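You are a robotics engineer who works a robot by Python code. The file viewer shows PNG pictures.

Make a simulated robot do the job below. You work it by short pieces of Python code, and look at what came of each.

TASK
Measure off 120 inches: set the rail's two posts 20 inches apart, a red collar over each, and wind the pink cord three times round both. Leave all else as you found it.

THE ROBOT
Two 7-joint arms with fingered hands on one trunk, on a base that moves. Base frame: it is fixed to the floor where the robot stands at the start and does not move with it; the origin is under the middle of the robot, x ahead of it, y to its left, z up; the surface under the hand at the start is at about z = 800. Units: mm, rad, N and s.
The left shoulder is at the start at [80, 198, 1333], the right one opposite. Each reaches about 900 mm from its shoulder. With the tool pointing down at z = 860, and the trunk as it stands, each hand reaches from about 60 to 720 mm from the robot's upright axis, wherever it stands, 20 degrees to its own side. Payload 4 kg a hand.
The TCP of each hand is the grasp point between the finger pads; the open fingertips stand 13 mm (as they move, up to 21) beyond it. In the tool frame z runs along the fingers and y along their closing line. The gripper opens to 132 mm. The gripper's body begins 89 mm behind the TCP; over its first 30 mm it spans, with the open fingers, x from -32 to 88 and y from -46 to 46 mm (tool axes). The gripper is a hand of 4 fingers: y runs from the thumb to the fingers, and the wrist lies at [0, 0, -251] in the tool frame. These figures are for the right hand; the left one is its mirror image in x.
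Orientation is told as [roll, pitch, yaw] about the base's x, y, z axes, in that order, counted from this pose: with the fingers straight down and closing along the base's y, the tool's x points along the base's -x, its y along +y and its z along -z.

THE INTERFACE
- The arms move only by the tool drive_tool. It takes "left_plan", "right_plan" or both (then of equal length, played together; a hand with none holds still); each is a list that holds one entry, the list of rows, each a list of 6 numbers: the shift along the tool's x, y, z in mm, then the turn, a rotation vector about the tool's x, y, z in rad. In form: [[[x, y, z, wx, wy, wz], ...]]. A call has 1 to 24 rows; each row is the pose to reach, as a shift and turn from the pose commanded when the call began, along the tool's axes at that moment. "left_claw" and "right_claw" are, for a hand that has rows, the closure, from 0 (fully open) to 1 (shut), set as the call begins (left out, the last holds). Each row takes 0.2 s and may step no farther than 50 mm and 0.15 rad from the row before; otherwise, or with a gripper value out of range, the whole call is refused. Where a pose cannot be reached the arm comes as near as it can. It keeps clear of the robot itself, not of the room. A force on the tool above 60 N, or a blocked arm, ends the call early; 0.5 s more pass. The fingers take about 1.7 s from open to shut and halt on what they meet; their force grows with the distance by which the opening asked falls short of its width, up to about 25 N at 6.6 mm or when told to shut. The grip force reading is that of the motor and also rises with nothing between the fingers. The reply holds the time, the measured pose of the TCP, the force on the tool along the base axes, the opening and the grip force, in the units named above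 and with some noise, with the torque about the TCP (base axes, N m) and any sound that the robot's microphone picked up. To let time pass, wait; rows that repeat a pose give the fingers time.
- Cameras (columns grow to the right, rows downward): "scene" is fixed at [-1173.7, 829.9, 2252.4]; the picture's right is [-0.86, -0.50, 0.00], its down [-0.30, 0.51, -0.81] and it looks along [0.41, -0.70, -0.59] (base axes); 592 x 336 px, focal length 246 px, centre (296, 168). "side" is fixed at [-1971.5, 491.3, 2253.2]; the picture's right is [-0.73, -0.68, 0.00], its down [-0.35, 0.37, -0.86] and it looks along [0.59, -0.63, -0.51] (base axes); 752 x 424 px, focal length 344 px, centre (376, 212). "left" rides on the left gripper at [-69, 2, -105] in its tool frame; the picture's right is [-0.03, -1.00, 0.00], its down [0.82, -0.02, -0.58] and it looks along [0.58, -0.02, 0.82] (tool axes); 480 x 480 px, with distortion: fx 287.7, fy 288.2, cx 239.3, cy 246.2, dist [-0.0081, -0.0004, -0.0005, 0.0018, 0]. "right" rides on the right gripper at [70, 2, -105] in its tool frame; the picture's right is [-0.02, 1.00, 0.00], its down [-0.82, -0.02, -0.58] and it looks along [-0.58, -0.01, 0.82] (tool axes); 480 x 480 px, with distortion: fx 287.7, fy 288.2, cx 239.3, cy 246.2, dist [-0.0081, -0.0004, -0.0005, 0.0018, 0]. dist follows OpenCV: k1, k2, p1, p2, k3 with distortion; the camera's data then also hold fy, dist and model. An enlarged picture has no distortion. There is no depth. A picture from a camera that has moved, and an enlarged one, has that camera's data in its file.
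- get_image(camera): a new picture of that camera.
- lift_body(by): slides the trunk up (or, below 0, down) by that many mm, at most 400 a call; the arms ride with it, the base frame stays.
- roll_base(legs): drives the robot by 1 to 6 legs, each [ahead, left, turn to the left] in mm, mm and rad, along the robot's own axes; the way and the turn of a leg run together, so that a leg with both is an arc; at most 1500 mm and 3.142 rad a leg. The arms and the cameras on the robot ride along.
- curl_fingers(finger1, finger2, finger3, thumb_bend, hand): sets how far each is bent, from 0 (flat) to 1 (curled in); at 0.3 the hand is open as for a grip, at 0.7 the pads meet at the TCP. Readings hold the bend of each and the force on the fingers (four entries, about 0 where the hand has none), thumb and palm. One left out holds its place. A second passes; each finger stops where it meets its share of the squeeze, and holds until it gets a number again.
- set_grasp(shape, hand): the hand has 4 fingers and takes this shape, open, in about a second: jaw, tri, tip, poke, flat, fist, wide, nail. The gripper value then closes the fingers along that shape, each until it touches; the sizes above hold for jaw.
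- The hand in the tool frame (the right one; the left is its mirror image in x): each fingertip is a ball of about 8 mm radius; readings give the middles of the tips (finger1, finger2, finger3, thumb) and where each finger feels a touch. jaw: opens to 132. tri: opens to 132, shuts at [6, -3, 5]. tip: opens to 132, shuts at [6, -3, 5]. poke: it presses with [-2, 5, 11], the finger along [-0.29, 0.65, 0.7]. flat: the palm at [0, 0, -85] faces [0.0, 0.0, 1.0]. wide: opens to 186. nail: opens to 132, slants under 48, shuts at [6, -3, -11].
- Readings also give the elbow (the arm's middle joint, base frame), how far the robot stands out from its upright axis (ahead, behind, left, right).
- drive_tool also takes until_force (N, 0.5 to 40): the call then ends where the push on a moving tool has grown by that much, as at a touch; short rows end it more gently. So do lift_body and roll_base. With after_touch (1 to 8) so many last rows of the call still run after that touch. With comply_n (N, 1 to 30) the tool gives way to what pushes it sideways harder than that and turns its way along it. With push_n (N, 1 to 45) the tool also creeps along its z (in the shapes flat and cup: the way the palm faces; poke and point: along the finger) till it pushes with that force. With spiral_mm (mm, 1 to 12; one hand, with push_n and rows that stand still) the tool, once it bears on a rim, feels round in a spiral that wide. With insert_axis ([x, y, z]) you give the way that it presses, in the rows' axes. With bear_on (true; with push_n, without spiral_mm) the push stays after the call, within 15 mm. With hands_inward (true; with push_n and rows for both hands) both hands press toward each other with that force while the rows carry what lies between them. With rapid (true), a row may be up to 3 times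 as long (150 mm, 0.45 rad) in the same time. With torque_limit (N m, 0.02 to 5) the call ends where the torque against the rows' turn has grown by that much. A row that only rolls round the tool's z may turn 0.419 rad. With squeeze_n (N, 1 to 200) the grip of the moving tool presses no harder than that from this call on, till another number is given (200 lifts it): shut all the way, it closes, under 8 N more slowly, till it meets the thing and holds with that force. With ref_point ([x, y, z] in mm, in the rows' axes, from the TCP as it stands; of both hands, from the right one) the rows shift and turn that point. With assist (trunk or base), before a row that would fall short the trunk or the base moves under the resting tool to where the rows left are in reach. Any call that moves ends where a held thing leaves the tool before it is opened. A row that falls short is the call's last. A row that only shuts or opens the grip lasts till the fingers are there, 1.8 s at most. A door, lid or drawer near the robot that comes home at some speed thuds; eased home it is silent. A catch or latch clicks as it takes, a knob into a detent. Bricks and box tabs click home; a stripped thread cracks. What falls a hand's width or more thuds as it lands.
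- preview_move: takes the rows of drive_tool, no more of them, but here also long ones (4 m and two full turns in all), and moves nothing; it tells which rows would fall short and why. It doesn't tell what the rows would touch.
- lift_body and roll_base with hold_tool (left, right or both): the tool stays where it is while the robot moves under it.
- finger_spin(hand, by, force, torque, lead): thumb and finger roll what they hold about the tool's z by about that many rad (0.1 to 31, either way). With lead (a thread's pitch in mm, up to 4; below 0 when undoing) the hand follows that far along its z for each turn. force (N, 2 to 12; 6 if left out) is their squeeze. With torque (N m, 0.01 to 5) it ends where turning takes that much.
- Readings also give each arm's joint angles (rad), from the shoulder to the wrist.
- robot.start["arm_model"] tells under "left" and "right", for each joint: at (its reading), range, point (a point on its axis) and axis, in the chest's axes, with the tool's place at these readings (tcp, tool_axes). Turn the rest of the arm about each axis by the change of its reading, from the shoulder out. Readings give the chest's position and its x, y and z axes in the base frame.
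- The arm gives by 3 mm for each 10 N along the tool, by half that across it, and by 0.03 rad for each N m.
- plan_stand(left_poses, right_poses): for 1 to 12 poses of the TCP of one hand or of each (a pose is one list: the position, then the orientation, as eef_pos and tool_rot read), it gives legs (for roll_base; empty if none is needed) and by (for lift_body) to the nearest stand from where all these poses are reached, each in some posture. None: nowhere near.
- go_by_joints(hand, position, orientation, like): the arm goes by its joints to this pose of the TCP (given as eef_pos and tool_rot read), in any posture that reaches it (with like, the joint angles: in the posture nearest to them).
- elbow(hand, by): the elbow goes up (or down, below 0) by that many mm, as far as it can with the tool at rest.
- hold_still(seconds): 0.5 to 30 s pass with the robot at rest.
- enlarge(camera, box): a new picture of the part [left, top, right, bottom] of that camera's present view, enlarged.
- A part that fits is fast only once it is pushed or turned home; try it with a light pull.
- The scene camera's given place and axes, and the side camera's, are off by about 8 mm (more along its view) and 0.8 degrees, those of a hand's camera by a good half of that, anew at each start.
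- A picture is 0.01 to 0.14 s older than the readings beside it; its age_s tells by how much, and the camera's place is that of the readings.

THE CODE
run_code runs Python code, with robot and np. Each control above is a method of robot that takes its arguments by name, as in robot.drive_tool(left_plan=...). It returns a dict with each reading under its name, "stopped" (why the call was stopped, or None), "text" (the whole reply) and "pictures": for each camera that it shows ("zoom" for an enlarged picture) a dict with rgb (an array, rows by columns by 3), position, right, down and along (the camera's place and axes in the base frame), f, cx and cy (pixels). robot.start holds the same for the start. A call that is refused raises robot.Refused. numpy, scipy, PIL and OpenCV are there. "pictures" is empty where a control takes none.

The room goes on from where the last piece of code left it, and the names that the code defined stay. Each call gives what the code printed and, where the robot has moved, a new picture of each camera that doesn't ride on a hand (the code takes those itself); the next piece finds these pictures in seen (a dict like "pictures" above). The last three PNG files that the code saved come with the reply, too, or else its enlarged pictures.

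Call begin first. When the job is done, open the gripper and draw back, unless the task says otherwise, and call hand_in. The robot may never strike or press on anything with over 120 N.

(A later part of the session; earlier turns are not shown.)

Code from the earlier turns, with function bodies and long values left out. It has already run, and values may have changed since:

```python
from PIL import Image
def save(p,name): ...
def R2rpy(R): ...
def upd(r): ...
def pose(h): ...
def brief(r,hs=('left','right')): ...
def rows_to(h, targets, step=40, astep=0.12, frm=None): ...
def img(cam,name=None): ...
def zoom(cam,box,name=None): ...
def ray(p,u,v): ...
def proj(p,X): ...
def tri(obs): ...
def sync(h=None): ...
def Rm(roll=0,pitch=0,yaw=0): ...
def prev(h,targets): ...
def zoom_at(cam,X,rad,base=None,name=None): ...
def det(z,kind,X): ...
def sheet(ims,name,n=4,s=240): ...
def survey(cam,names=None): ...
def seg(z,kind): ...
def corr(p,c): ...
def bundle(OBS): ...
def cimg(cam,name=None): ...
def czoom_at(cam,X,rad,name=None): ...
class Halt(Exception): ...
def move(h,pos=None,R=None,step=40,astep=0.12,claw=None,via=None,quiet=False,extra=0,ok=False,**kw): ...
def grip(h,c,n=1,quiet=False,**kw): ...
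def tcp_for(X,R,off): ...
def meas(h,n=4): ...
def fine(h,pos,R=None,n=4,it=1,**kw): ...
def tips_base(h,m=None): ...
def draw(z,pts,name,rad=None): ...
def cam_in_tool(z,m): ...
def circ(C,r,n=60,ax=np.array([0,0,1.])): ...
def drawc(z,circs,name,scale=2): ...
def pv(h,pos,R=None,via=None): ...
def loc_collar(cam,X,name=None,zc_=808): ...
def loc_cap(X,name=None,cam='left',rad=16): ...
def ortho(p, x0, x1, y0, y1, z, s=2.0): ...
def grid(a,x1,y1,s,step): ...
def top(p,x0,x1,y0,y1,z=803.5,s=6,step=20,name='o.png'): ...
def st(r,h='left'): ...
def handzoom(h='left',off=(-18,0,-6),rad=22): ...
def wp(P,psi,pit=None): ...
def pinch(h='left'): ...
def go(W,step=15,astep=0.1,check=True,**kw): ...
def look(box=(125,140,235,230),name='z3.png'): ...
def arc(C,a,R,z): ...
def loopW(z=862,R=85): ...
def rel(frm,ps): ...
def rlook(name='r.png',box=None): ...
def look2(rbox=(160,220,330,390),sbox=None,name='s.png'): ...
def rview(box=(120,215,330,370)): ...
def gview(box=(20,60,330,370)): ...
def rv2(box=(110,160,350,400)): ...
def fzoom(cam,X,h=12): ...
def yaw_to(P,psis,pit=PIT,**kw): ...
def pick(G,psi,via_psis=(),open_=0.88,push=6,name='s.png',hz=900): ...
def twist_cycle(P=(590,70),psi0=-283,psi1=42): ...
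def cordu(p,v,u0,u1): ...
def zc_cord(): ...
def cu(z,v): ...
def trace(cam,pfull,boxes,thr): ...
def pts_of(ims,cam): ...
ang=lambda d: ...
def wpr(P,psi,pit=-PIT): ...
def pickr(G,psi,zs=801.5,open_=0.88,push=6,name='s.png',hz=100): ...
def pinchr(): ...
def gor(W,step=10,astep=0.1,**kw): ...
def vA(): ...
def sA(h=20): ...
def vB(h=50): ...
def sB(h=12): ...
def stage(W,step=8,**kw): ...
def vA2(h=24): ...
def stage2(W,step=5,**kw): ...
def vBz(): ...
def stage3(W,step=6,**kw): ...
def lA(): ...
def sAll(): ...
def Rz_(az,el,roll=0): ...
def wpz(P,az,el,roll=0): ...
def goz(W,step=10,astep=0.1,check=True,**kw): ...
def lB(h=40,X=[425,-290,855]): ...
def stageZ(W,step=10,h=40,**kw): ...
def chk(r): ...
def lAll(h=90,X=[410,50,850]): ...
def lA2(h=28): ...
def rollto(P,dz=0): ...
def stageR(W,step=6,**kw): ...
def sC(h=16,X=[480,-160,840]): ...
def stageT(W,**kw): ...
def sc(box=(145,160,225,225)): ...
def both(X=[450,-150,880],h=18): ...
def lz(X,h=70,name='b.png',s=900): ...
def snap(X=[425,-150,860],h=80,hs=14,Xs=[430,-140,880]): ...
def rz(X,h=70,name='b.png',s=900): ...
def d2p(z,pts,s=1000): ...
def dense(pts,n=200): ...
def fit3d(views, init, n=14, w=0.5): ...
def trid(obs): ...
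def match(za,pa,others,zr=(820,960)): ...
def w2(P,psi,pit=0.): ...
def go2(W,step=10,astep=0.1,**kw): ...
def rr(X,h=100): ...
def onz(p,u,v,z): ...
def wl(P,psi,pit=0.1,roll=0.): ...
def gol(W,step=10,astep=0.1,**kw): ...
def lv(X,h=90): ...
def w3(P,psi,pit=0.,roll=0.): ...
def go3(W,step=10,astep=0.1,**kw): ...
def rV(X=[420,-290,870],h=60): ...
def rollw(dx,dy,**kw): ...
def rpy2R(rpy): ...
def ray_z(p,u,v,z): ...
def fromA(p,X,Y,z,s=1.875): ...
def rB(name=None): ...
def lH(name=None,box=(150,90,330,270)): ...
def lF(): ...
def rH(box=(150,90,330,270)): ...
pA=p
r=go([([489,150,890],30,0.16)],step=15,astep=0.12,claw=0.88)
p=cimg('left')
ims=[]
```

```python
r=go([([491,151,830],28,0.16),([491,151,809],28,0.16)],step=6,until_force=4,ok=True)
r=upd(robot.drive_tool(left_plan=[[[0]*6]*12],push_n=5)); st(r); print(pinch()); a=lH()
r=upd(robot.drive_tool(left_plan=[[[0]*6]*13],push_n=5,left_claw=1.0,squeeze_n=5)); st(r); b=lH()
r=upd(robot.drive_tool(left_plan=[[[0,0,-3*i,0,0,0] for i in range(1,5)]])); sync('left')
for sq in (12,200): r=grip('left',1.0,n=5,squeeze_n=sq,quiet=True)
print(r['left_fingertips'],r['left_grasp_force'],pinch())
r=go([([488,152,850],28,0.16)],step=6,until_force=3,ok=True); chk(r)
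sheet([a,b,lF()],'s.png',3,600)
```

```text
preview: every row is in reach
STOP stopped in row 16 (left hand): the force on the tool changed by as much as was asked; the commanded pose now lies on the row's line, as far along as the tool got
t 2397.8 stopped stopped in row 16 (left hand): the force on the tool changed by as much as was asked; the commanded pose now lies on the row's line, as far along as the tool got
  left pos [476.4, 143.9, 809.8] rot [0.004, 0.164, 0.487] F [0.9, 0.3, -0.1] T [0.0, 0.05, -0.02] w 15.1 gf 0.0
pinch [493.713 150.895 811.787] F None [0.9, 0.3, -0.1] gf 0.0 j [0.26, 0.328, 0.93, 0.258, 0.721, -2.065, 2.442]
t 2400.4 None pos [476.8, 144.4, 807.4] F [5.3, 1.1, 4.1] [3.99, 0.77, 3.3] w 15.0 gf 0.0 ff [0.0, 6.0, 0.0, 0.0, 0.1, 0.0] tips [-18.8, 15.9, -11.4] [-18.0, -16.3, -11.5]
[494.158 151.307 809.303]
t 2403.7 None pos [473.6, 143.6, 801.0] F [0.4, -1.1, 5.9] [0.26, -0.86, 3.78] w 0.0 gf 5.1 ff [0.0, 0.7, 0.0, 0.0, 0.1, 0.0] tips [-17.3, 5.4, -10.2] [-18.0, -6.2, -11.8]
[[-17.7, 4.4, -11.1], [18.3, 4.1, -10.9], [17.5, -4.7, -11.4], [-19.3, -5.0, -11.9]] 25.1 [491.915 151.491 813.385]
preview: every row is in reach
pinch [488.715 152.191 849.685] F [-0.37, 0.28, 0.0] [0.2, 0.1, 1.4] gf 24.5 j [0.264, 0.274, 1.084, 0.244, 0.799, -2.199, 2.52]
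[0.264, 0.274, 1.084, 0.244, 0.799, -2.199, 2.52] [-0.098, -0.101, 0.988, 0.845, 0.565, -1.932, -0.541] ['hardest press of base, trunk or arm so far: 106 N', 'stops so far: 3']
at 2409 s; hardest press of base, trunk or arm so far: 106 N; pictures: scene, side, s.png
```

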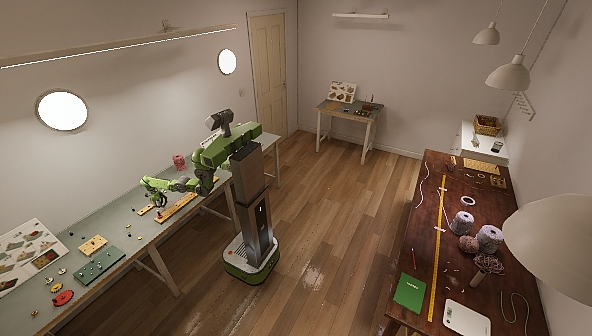

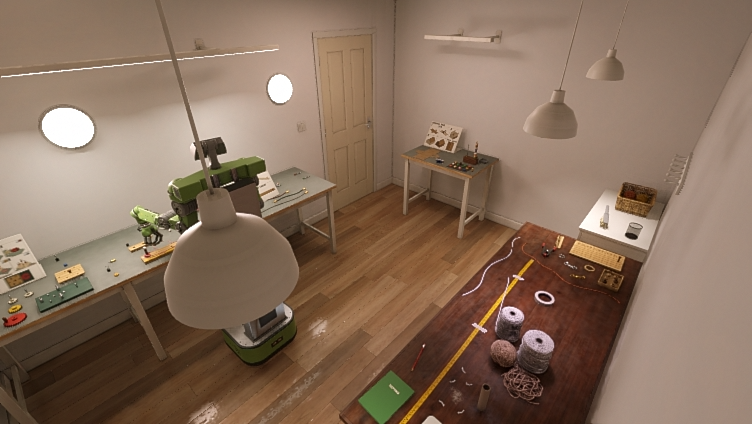

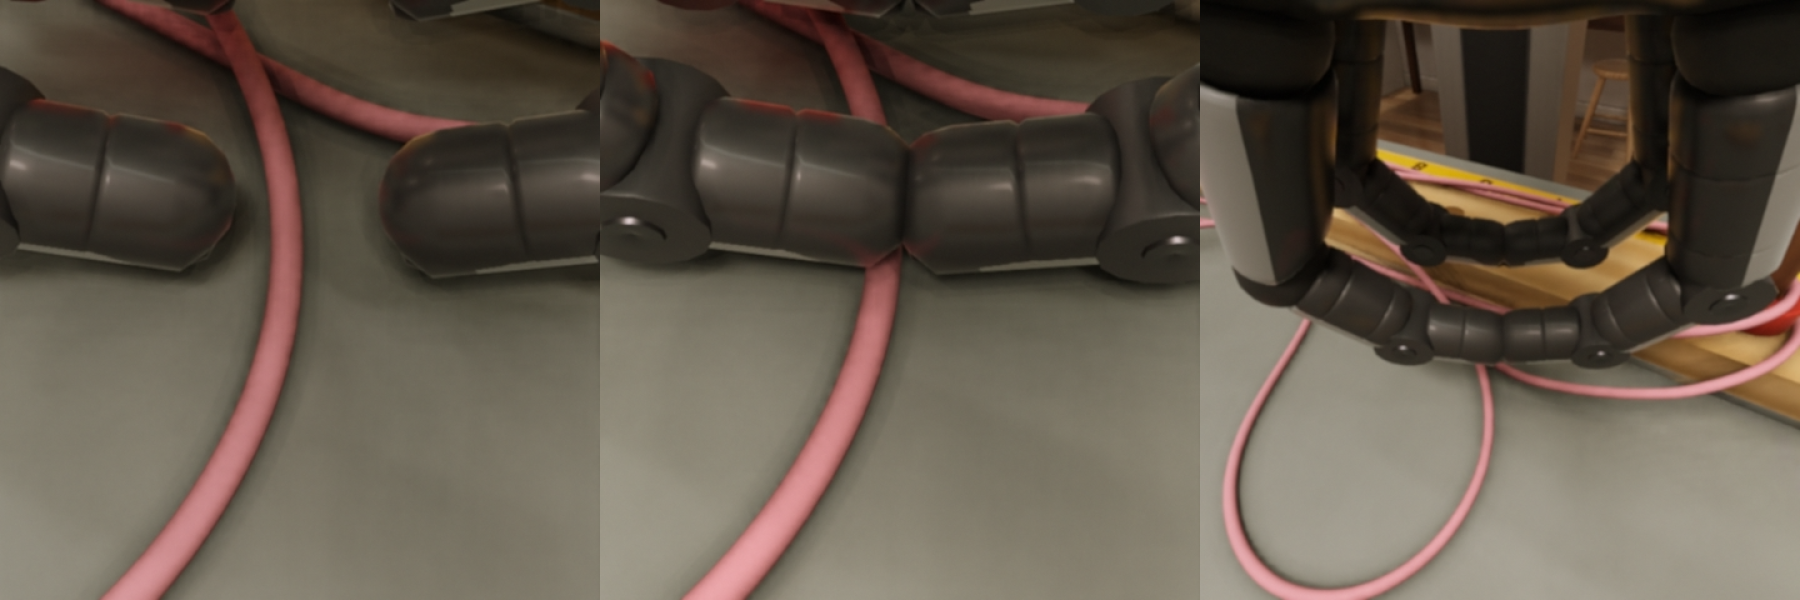

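```python
r=go([([498,153,850],10,0.2)],step=6,claw=0.88); grip('left',0.88,n=3,quiet=True)
p=cimg('left'); c=top(p,460,540,115,195,z=804,s=7,name='o.png')
r=go([([498,153,809],10,0.2)],step=6,until_force=4,ok=True)
r=upd(robot.drive_tool(left_plan=[[[0]*6]*12],push_n=5)); st(r); print(pinch()); a=lH()
sheet([c,a],'s.png',2,600)
```

```text
preview: every row is in reach
pinch [498.792 152.298 850.342] F [0.61, 0.23, -0.22] [0.5, -0.1, 0.3] gf 0.1 j [0.244, 0.403, 0.942, 0.237, 0.768, -2.232, 2.239]
preview: every row is in reach
pinch [499.789 152.636 808.742] F [0.13, -0.48, -0.25] [0.4, 0.2, -0.5] gf 0.1 j [0.244, 0.436, 0.798, 0.267, 0.689, -2.101, 2.164]
t 2416.2 None pos [479.8, 151.3, 801.7] F [-1.2, -0.1, 6.2] [0.04, -0.25, 3.78] w 16.0 gf 0.0 ff [2.9, 0.0, 0.1, 0.1, 3.3, 0.1] tips [-17.4, 16.0, -11.5] [-18.2, -15.8, -11.2]
[498.484 152.606 803.05 ]
at 2416 s; hardest press of base, trunk or arm so far: 106 N; pictures: scene, side, o.png, s.png
```

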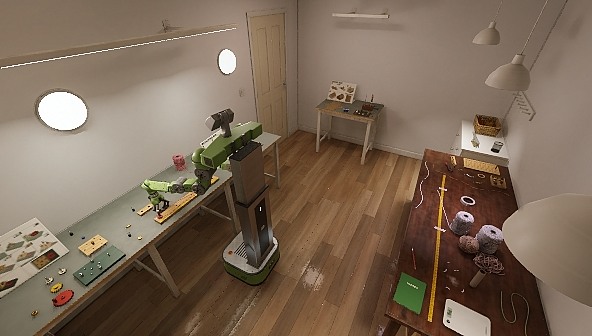

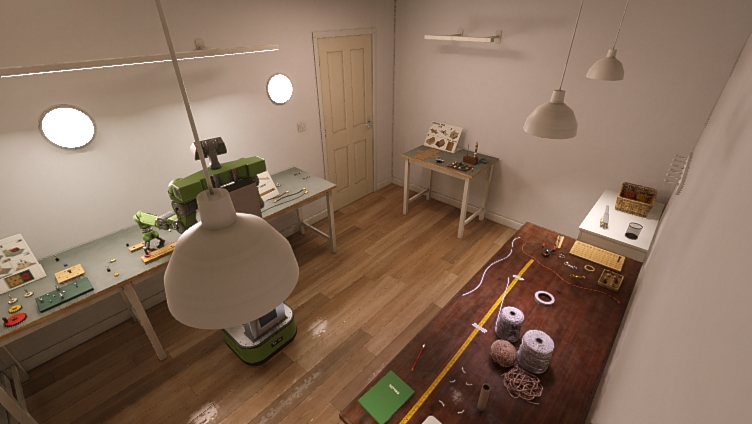

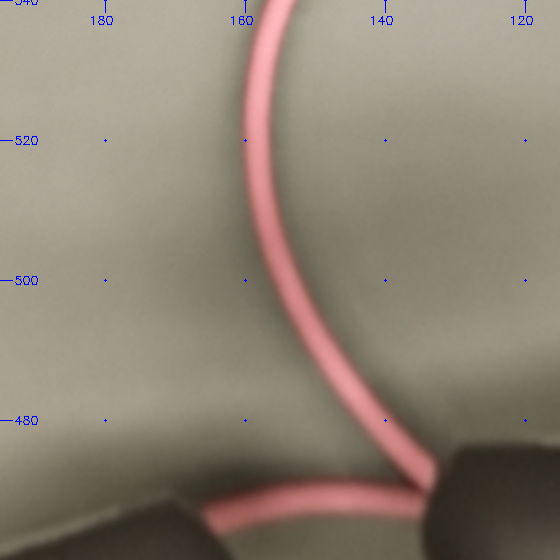

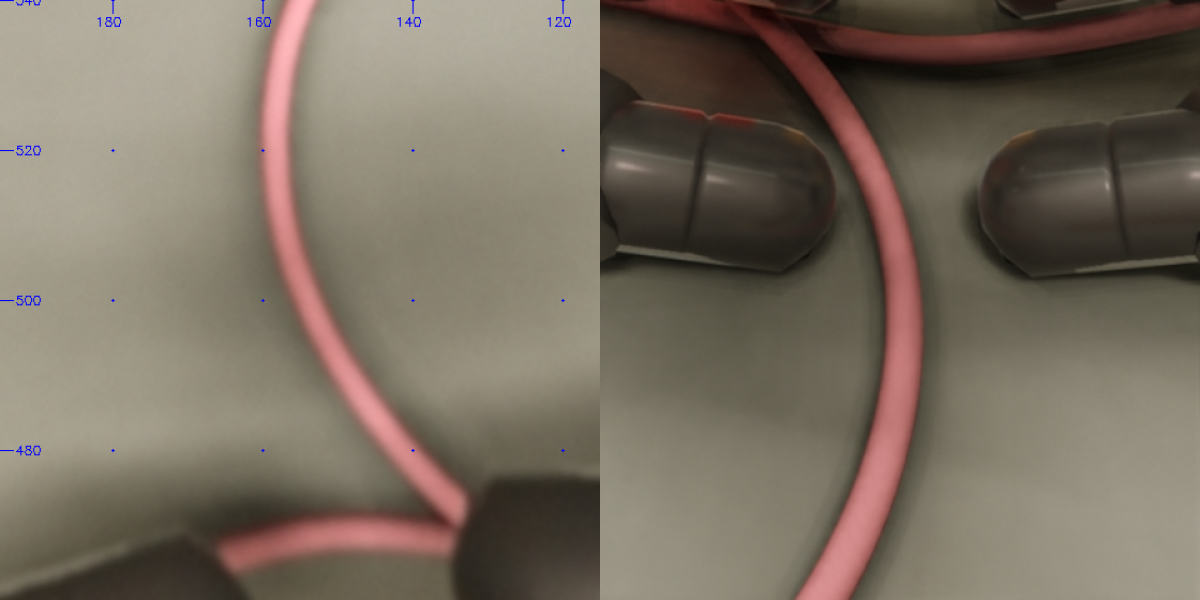

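```python
r=upd(robot.drive_tool(left_plan=[[[0]*6]*13],push_n=5,left_claw=1.0,squeeze_n=5)); st(r); b=lH()
r=upd(robot.drive_tool(left_plan=[[[0,0,-3*i,0,0,0] for i in range(1,5)]])); sync('left')
for sq in (12,200): r=grip('left',1.0,n=5,squeeze_n=sq,quiet=True)
print(r['left_fingertips'],r['left_grasp_force'],pinch())
r=go([([496,153,858],10,0.16)],step=6,until_force=3,ok=True); chk(r)
sheet([b,lF(),sC(24,[440,130,830])],'s.png',3,600)
```

```text
t 2418.9 None pos [480.1, 151.6, 802.1] F [-1.1, 0.8, 4.9] [-0.37, 0.11, 5.42] w 0.0 gf 4.6 ff [1.5, 0.0, 0.0, 0.1, 4.0, 0.0] tips [-17.9, 5.7, -10.0] [-17.3, -7.3, -9.3]
[[-17.9, 5.7, -10.0], [17.8, 5.1, -10.0], [18.4, -5.3, -10.4], [-17.3, -7.3, -9.3]] 11.0 [500.089 154.036 811.942]
preview: every row is in reach
pinch [495.201 151.971 857.172] F [-0.48, 0.0, -0.23] [-0.6, 0.8, 0.1] gf 11.8 j [0.253, 0.295, 1.068, 0.26, 0.775, -2.218, 2.224]
[0.253, 0.295, 1.068, 0.26, 0.775, -2.218, 2.224] [-0.098, -0.101, 0.988, 0.845, 0.565, -1.932, -0.541] ['hardest press of base, trunk or arm so far: 106 N', 'stops so far: 3']
at 2425 s; hardest press of base, trunk or arm so far: 106 N; pictures: scene, side, s.png
```

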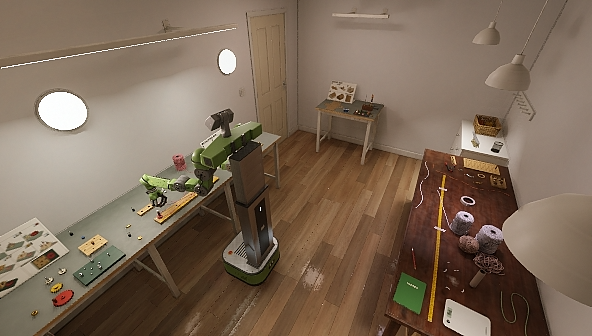

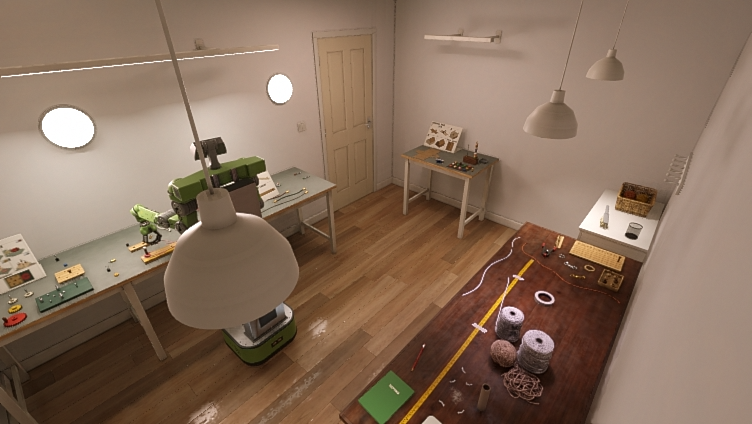

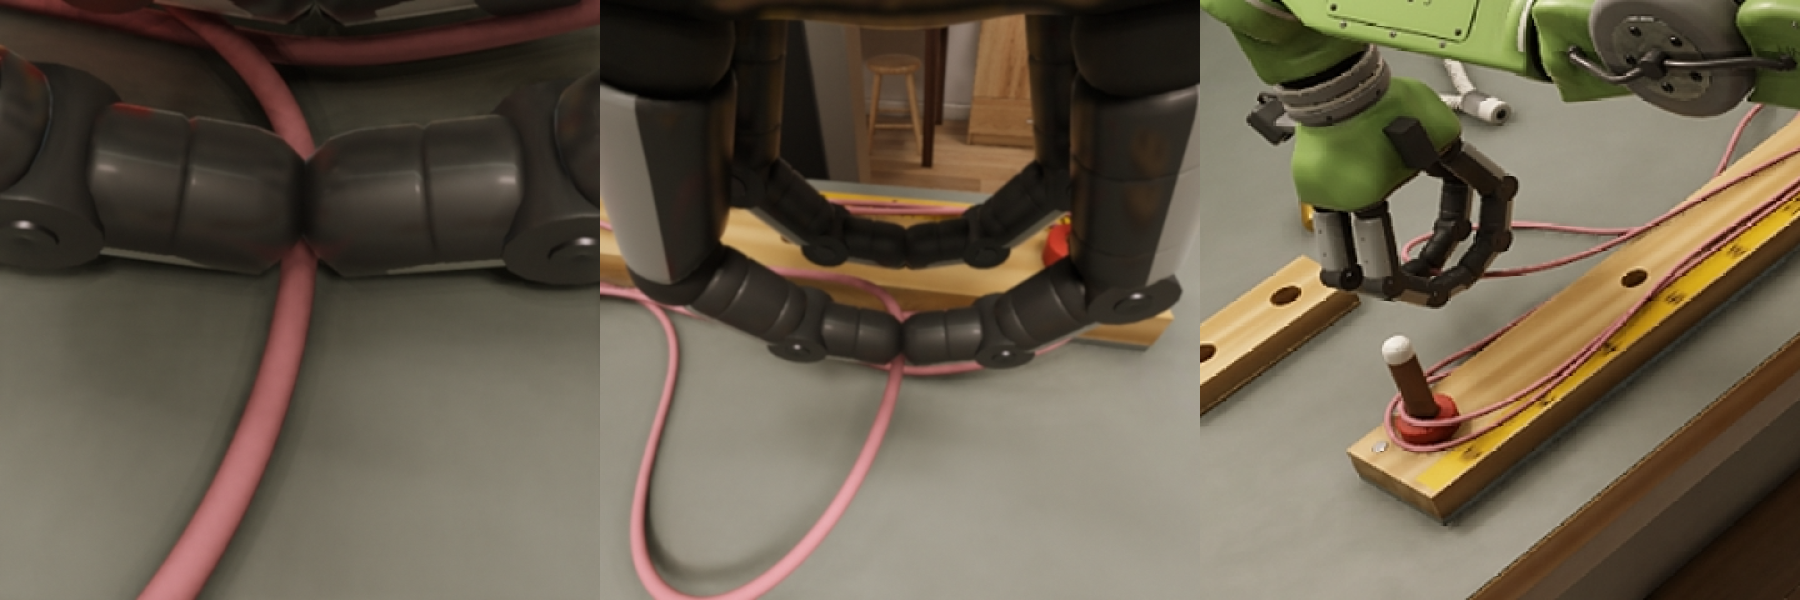

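```python
r=go([([480,195,852],8,0.16),([478,235,852],5,0.16)],step=4,until_force=3,ok=True); chk(r)
sheet([rB(),lF(),sC(26,[440,110,830])],'s.png',3,640)
Image.fromarray(sC(18,[440,-200,830])).resize((800,800)).save('b.png')
```

```text
preview: every row is in reach
pinch [476.751 235.353 850.567] F [-0.03, -0.48, 0.21] [-0.6, 0.0, -0.3] gf 11.7 j [0.405, 0.386, 0.941, 0.279, 0.712, -2.18, 1.962]
[0.405, 0.386, 0.941, 0.279, 0.712, -2.18, 1.962] [-0.098, -0.101, 0.988, 0.845, 0.565, -1.932, -0.541] ['hardest press of base, trunk or arm so far: 106 N', 'stops so far: 3']
at 2430 s; hardest press of base, trunk or arm so far: 106 N; pictures: scene, side, s.png, b.png
```

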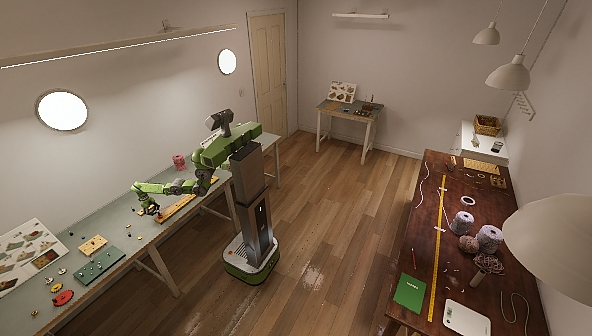

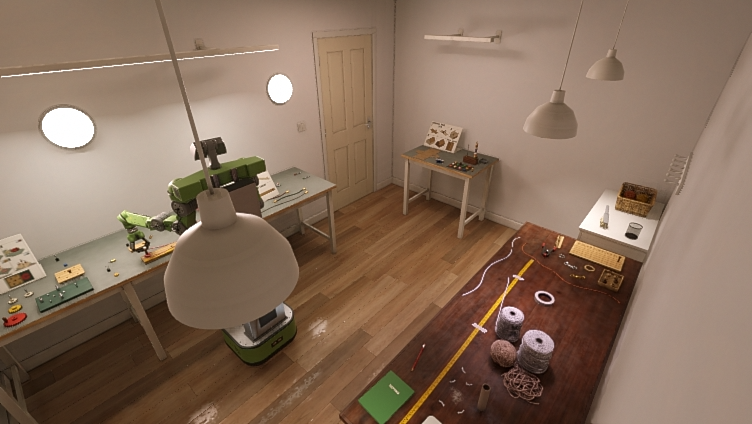

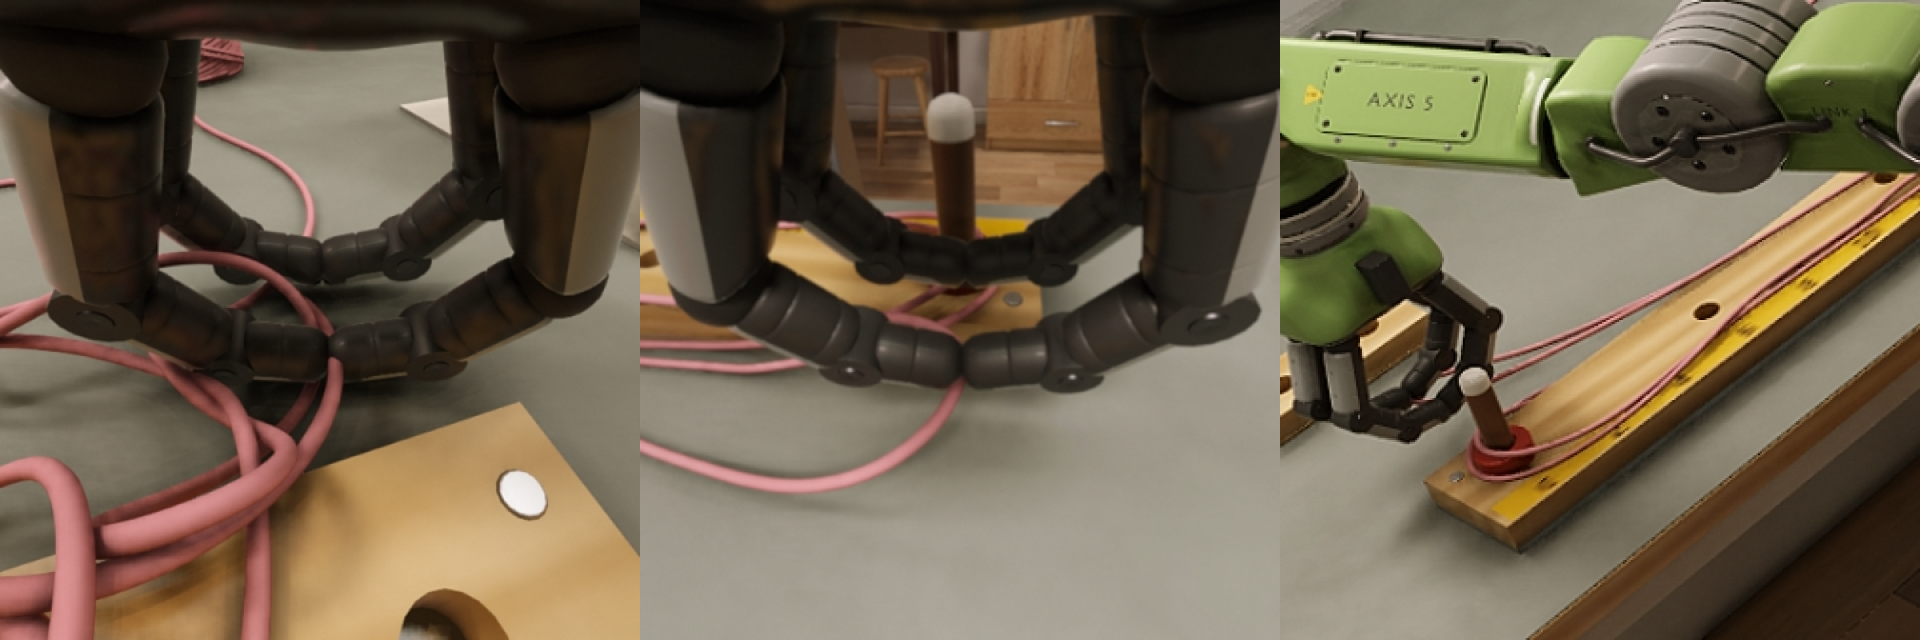

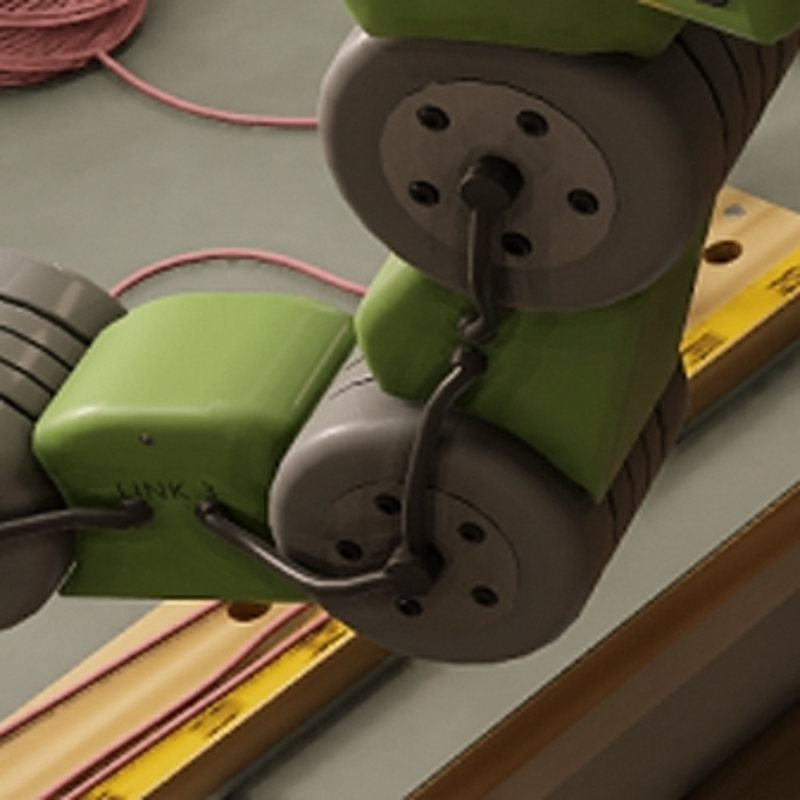

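```python
r=go([([468,236,890],5,0.16),([450,240,912],5,0.16),([410,243,913],5,0.16),([382,247,912],3,0.14)],step=6,until_force=3,ok=True); chk(r)
p=cimg('left'); a=top(p,340,470,160,290,z=895,s=5,name='o.png'); b=top(p,340,470,160,290,z=908,s=5,name='o.png')
sheet([a,b,lF(),sA(14),rB(),sC(26,[440,110,830])],'s.png',3,600)
```

```text
preview: every row is in reach
pinch [379.783 246.734 911.223] F [-0.49, -0.24, 0.08] [-0.1, 0.0, 0.9] gf 11.0 j [0.524, -0.112, 1.557, 0.326, 0.859, -2.421, 1.953]
[0.524, -0.112, 1.557, 0.326, 0.859, -2.421, 1.953] [-0.098, -0.099, 0.986, 0.843, 0.565, -1.932, -0.541] ['hardest press of base, trunk or arm so far: 106 N', 'stops so far: 3']
at 2437 s; hardest press of base, trunk or arm so far: 106 N; pictures: scene, side, o.png, s.png
```

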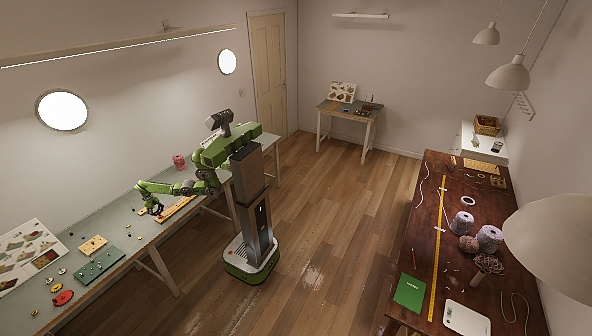

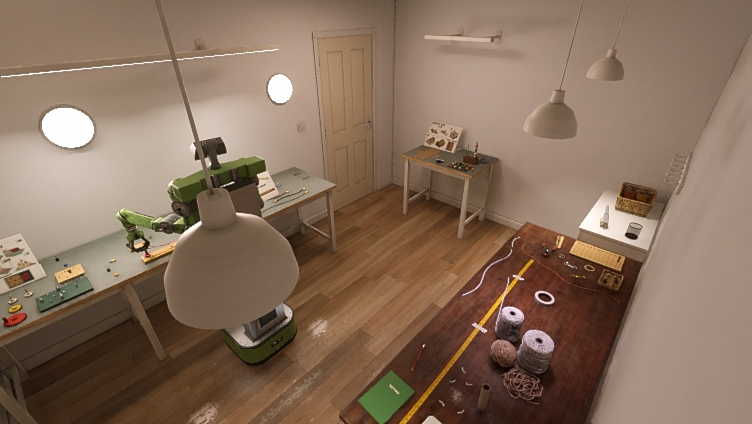

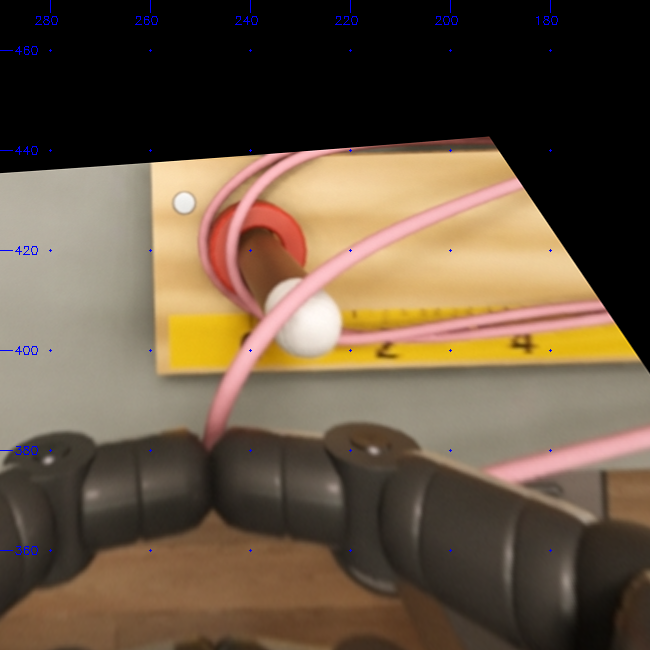

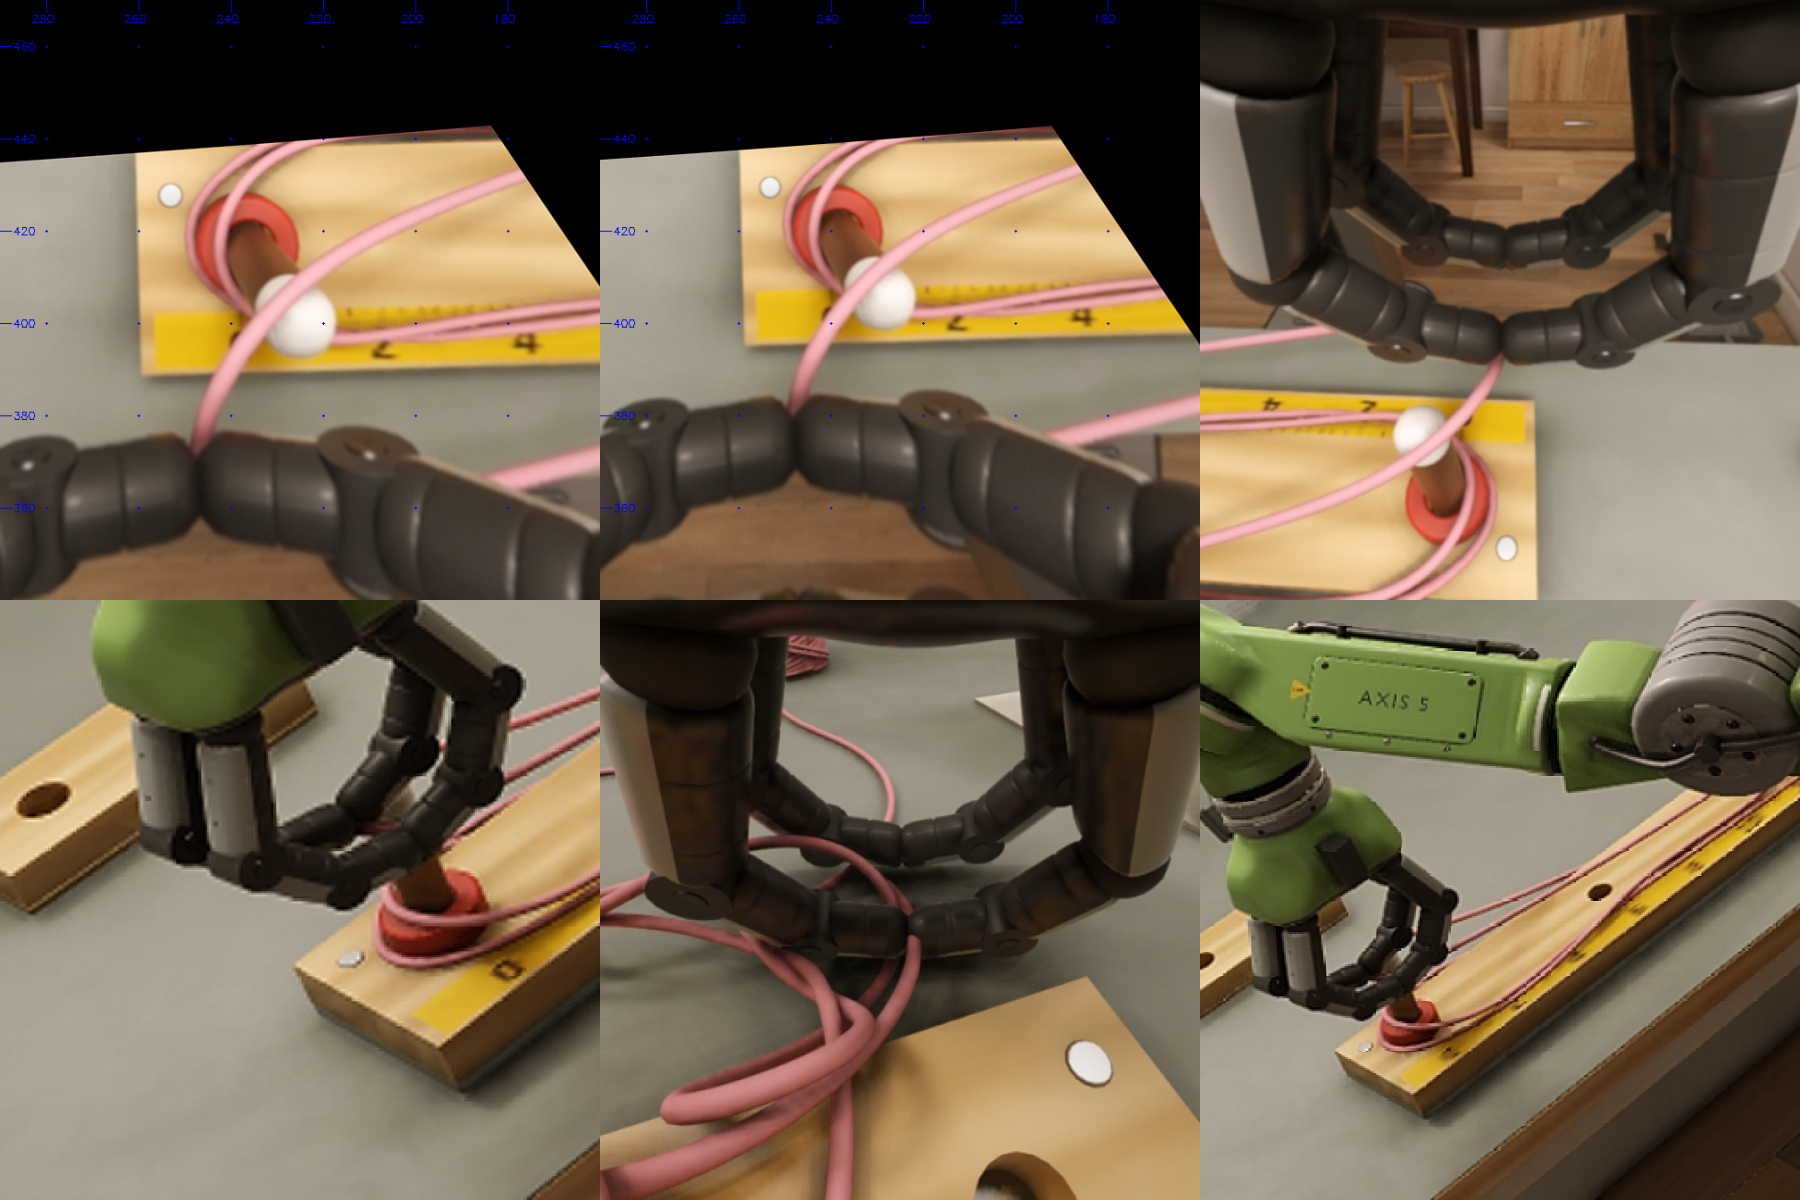

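```python
r=go([([378,253,910],3,0.12),([376,253,890],2,0.1)],step=3,until_force=3,ok=True); a=lF(); b=sA(14)
sheet([a,b],'s.png',2,700)
```

```text
preview: every row is in reach
pinch [374.335 252.099 888.829] F [0.18, -0.26, 0.1] [-0.2, -0.3, 0.0] gf 10.9 j [0.552, -0.183, 1.517, 0.424, 0.805, -2.321, 1.845]
at 2440 s; hardest press of base, trunk or arm so far: 106 N; pictures: scene, side, s.png
```

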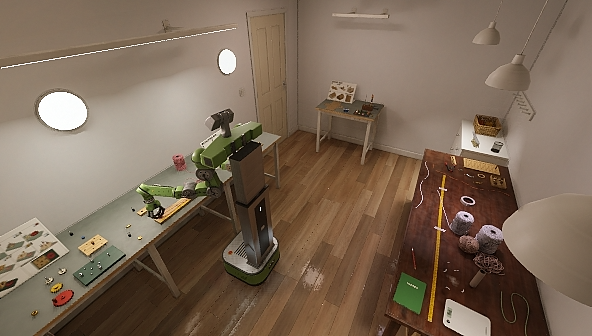

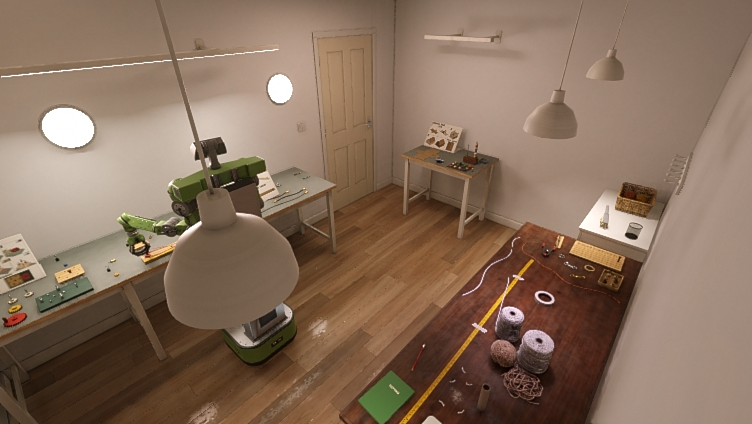

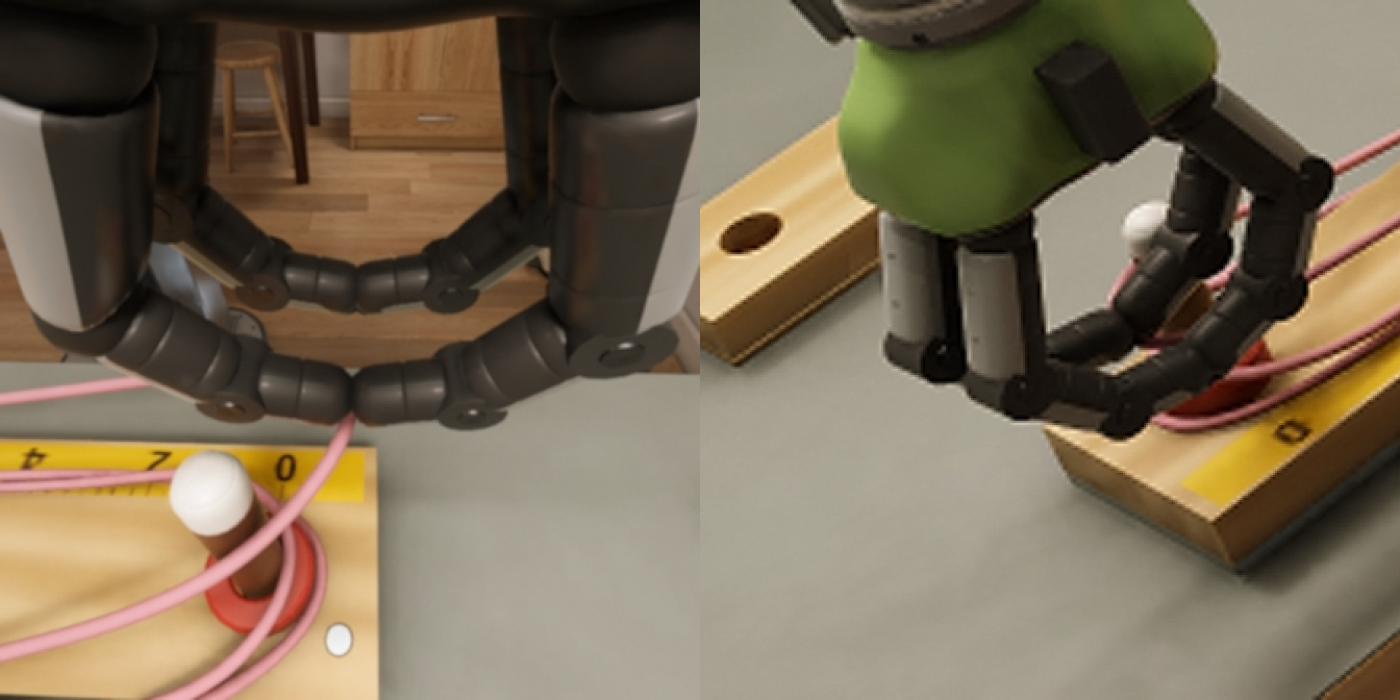

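```python
r=go([([376,247,868],0,0.1),([377,240,852],0,0.1)],step=4,until_force=3,ok=True); a=lF()
grip('left',0.88,n=4,quiet=True); grip('left',0.82,n=3,quiet=True); b=lF()
r=go([([373,241,870],0,0.1),([372,240,920],0,0.14)],step=6,until_force=4,ok=True); chk(r)
sheet([a,b,lF(),sA(14),rB(),sC(26,[440,110,830])],'s.png',3,600)
```

```text
preview: every row is in reach
pinch [375.913 240.307 851.02 ] F [0.24, -0.34, 0.04] [0.3, 0.8, 0.5] gf 11.3 j [0.525, -0.204, 1.431, 0.464, 0.738, -2.217, 1.777]
preview: every row is in reach
pinch [369.115 239.649 918.025] F [-0.25, 0.41, 0.37] [-0.8, -0.2, 0.4] gf 0.1 j [0.52, -0.18, 1.641, 0.321, 0.862, -2.435, 1.916]
[0.52, -0.18, 1.641, 0.321, 0.862, -2.435, 1.916] [-0.098, -0.099, 0.986, 0.843, 0.565, -1.932, -0.541] ['hardest press of base, trunk or arm so far: 106 N', 'stops so far: 3']
at 2449 s; hardest press of base, trunk or arm so far: 106 N; pictures: scene, side, s.png
```

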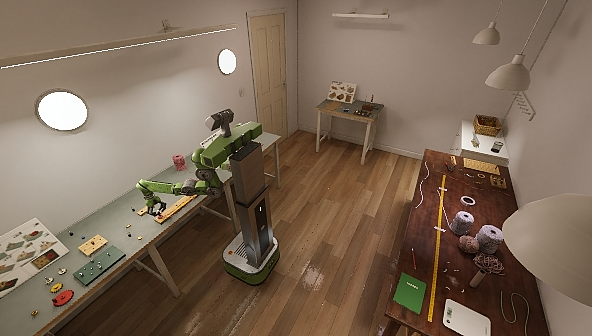

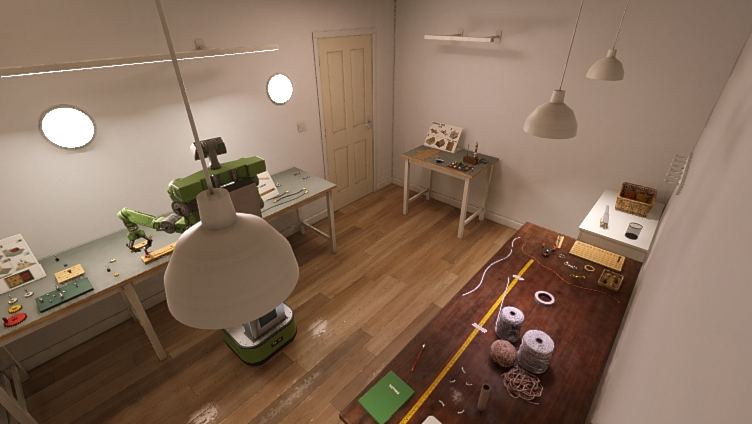

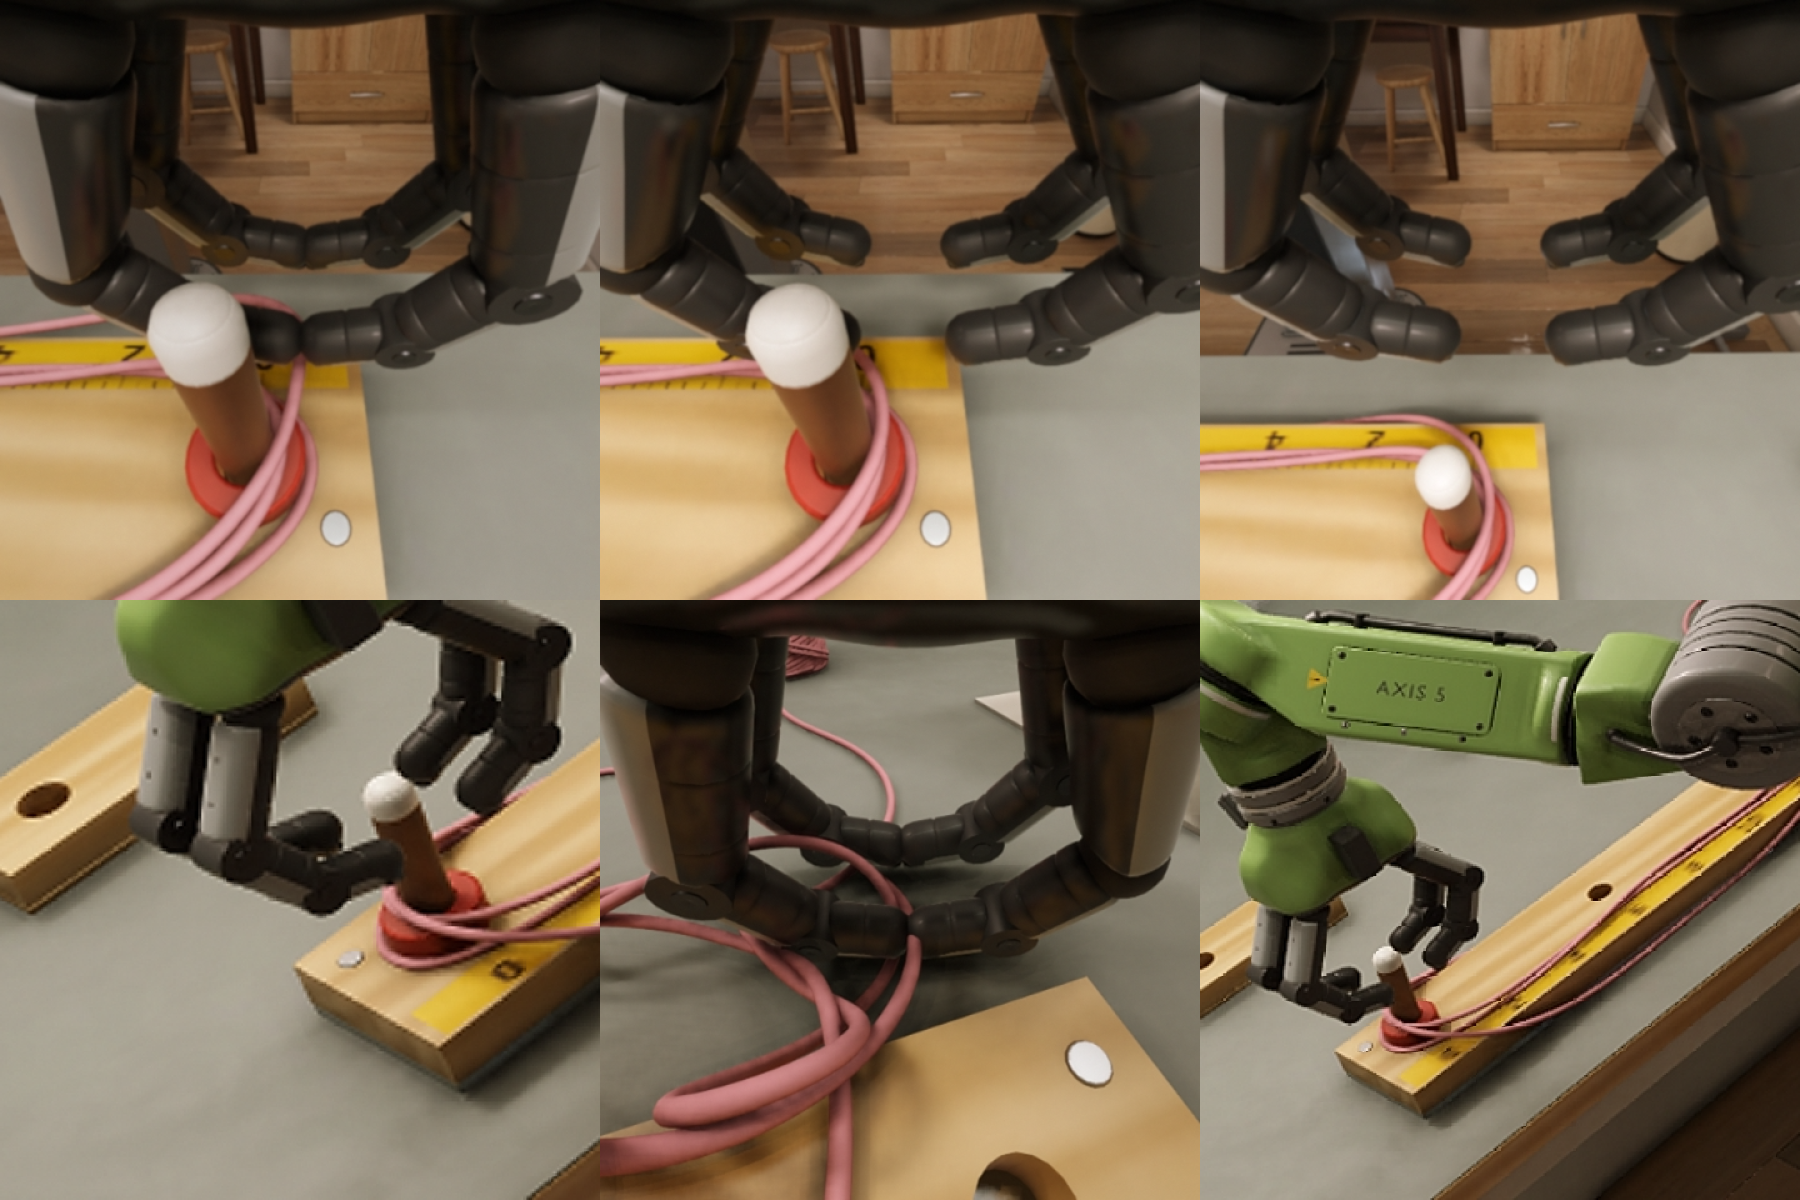

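```python
r=go([([400,240,965],-30,0.16),([440,200,975],-150,0.16),([440,100,975],-250,0.16),([440,-110,945],-270,0.05)],step=20,astep=0.14,claw=0.0); chk(r)
z1=lz([455,-290,830],70,name='a.png')
Image.fromarray(lF()).resize((900,900)).save('b.png')
```

```text
preview: every row is in reach
pinch [ 438.29  -110.857  946.531] F [0.45, -0.36, -0.07] [-0.2, 0.5, -0.6] gf 0.0 j [-0.318, -0.129, 1.283, 0.834, 1.103, -2.58, -1.806]
[-0.318, -0.129, 1.283, 0.834, 1.103, -2.58, -1.806] [-0.098, -0.058, 0.859, 0.909, 0.552, -1.904, -0.553] ['hardest press of base, trunk or arm so far: 106 N', 'stops so far: 3']
at 2458 s; hardest press of base, trunk or arm so far: 106 N; pictures: scene, side, a.png, b.png
```

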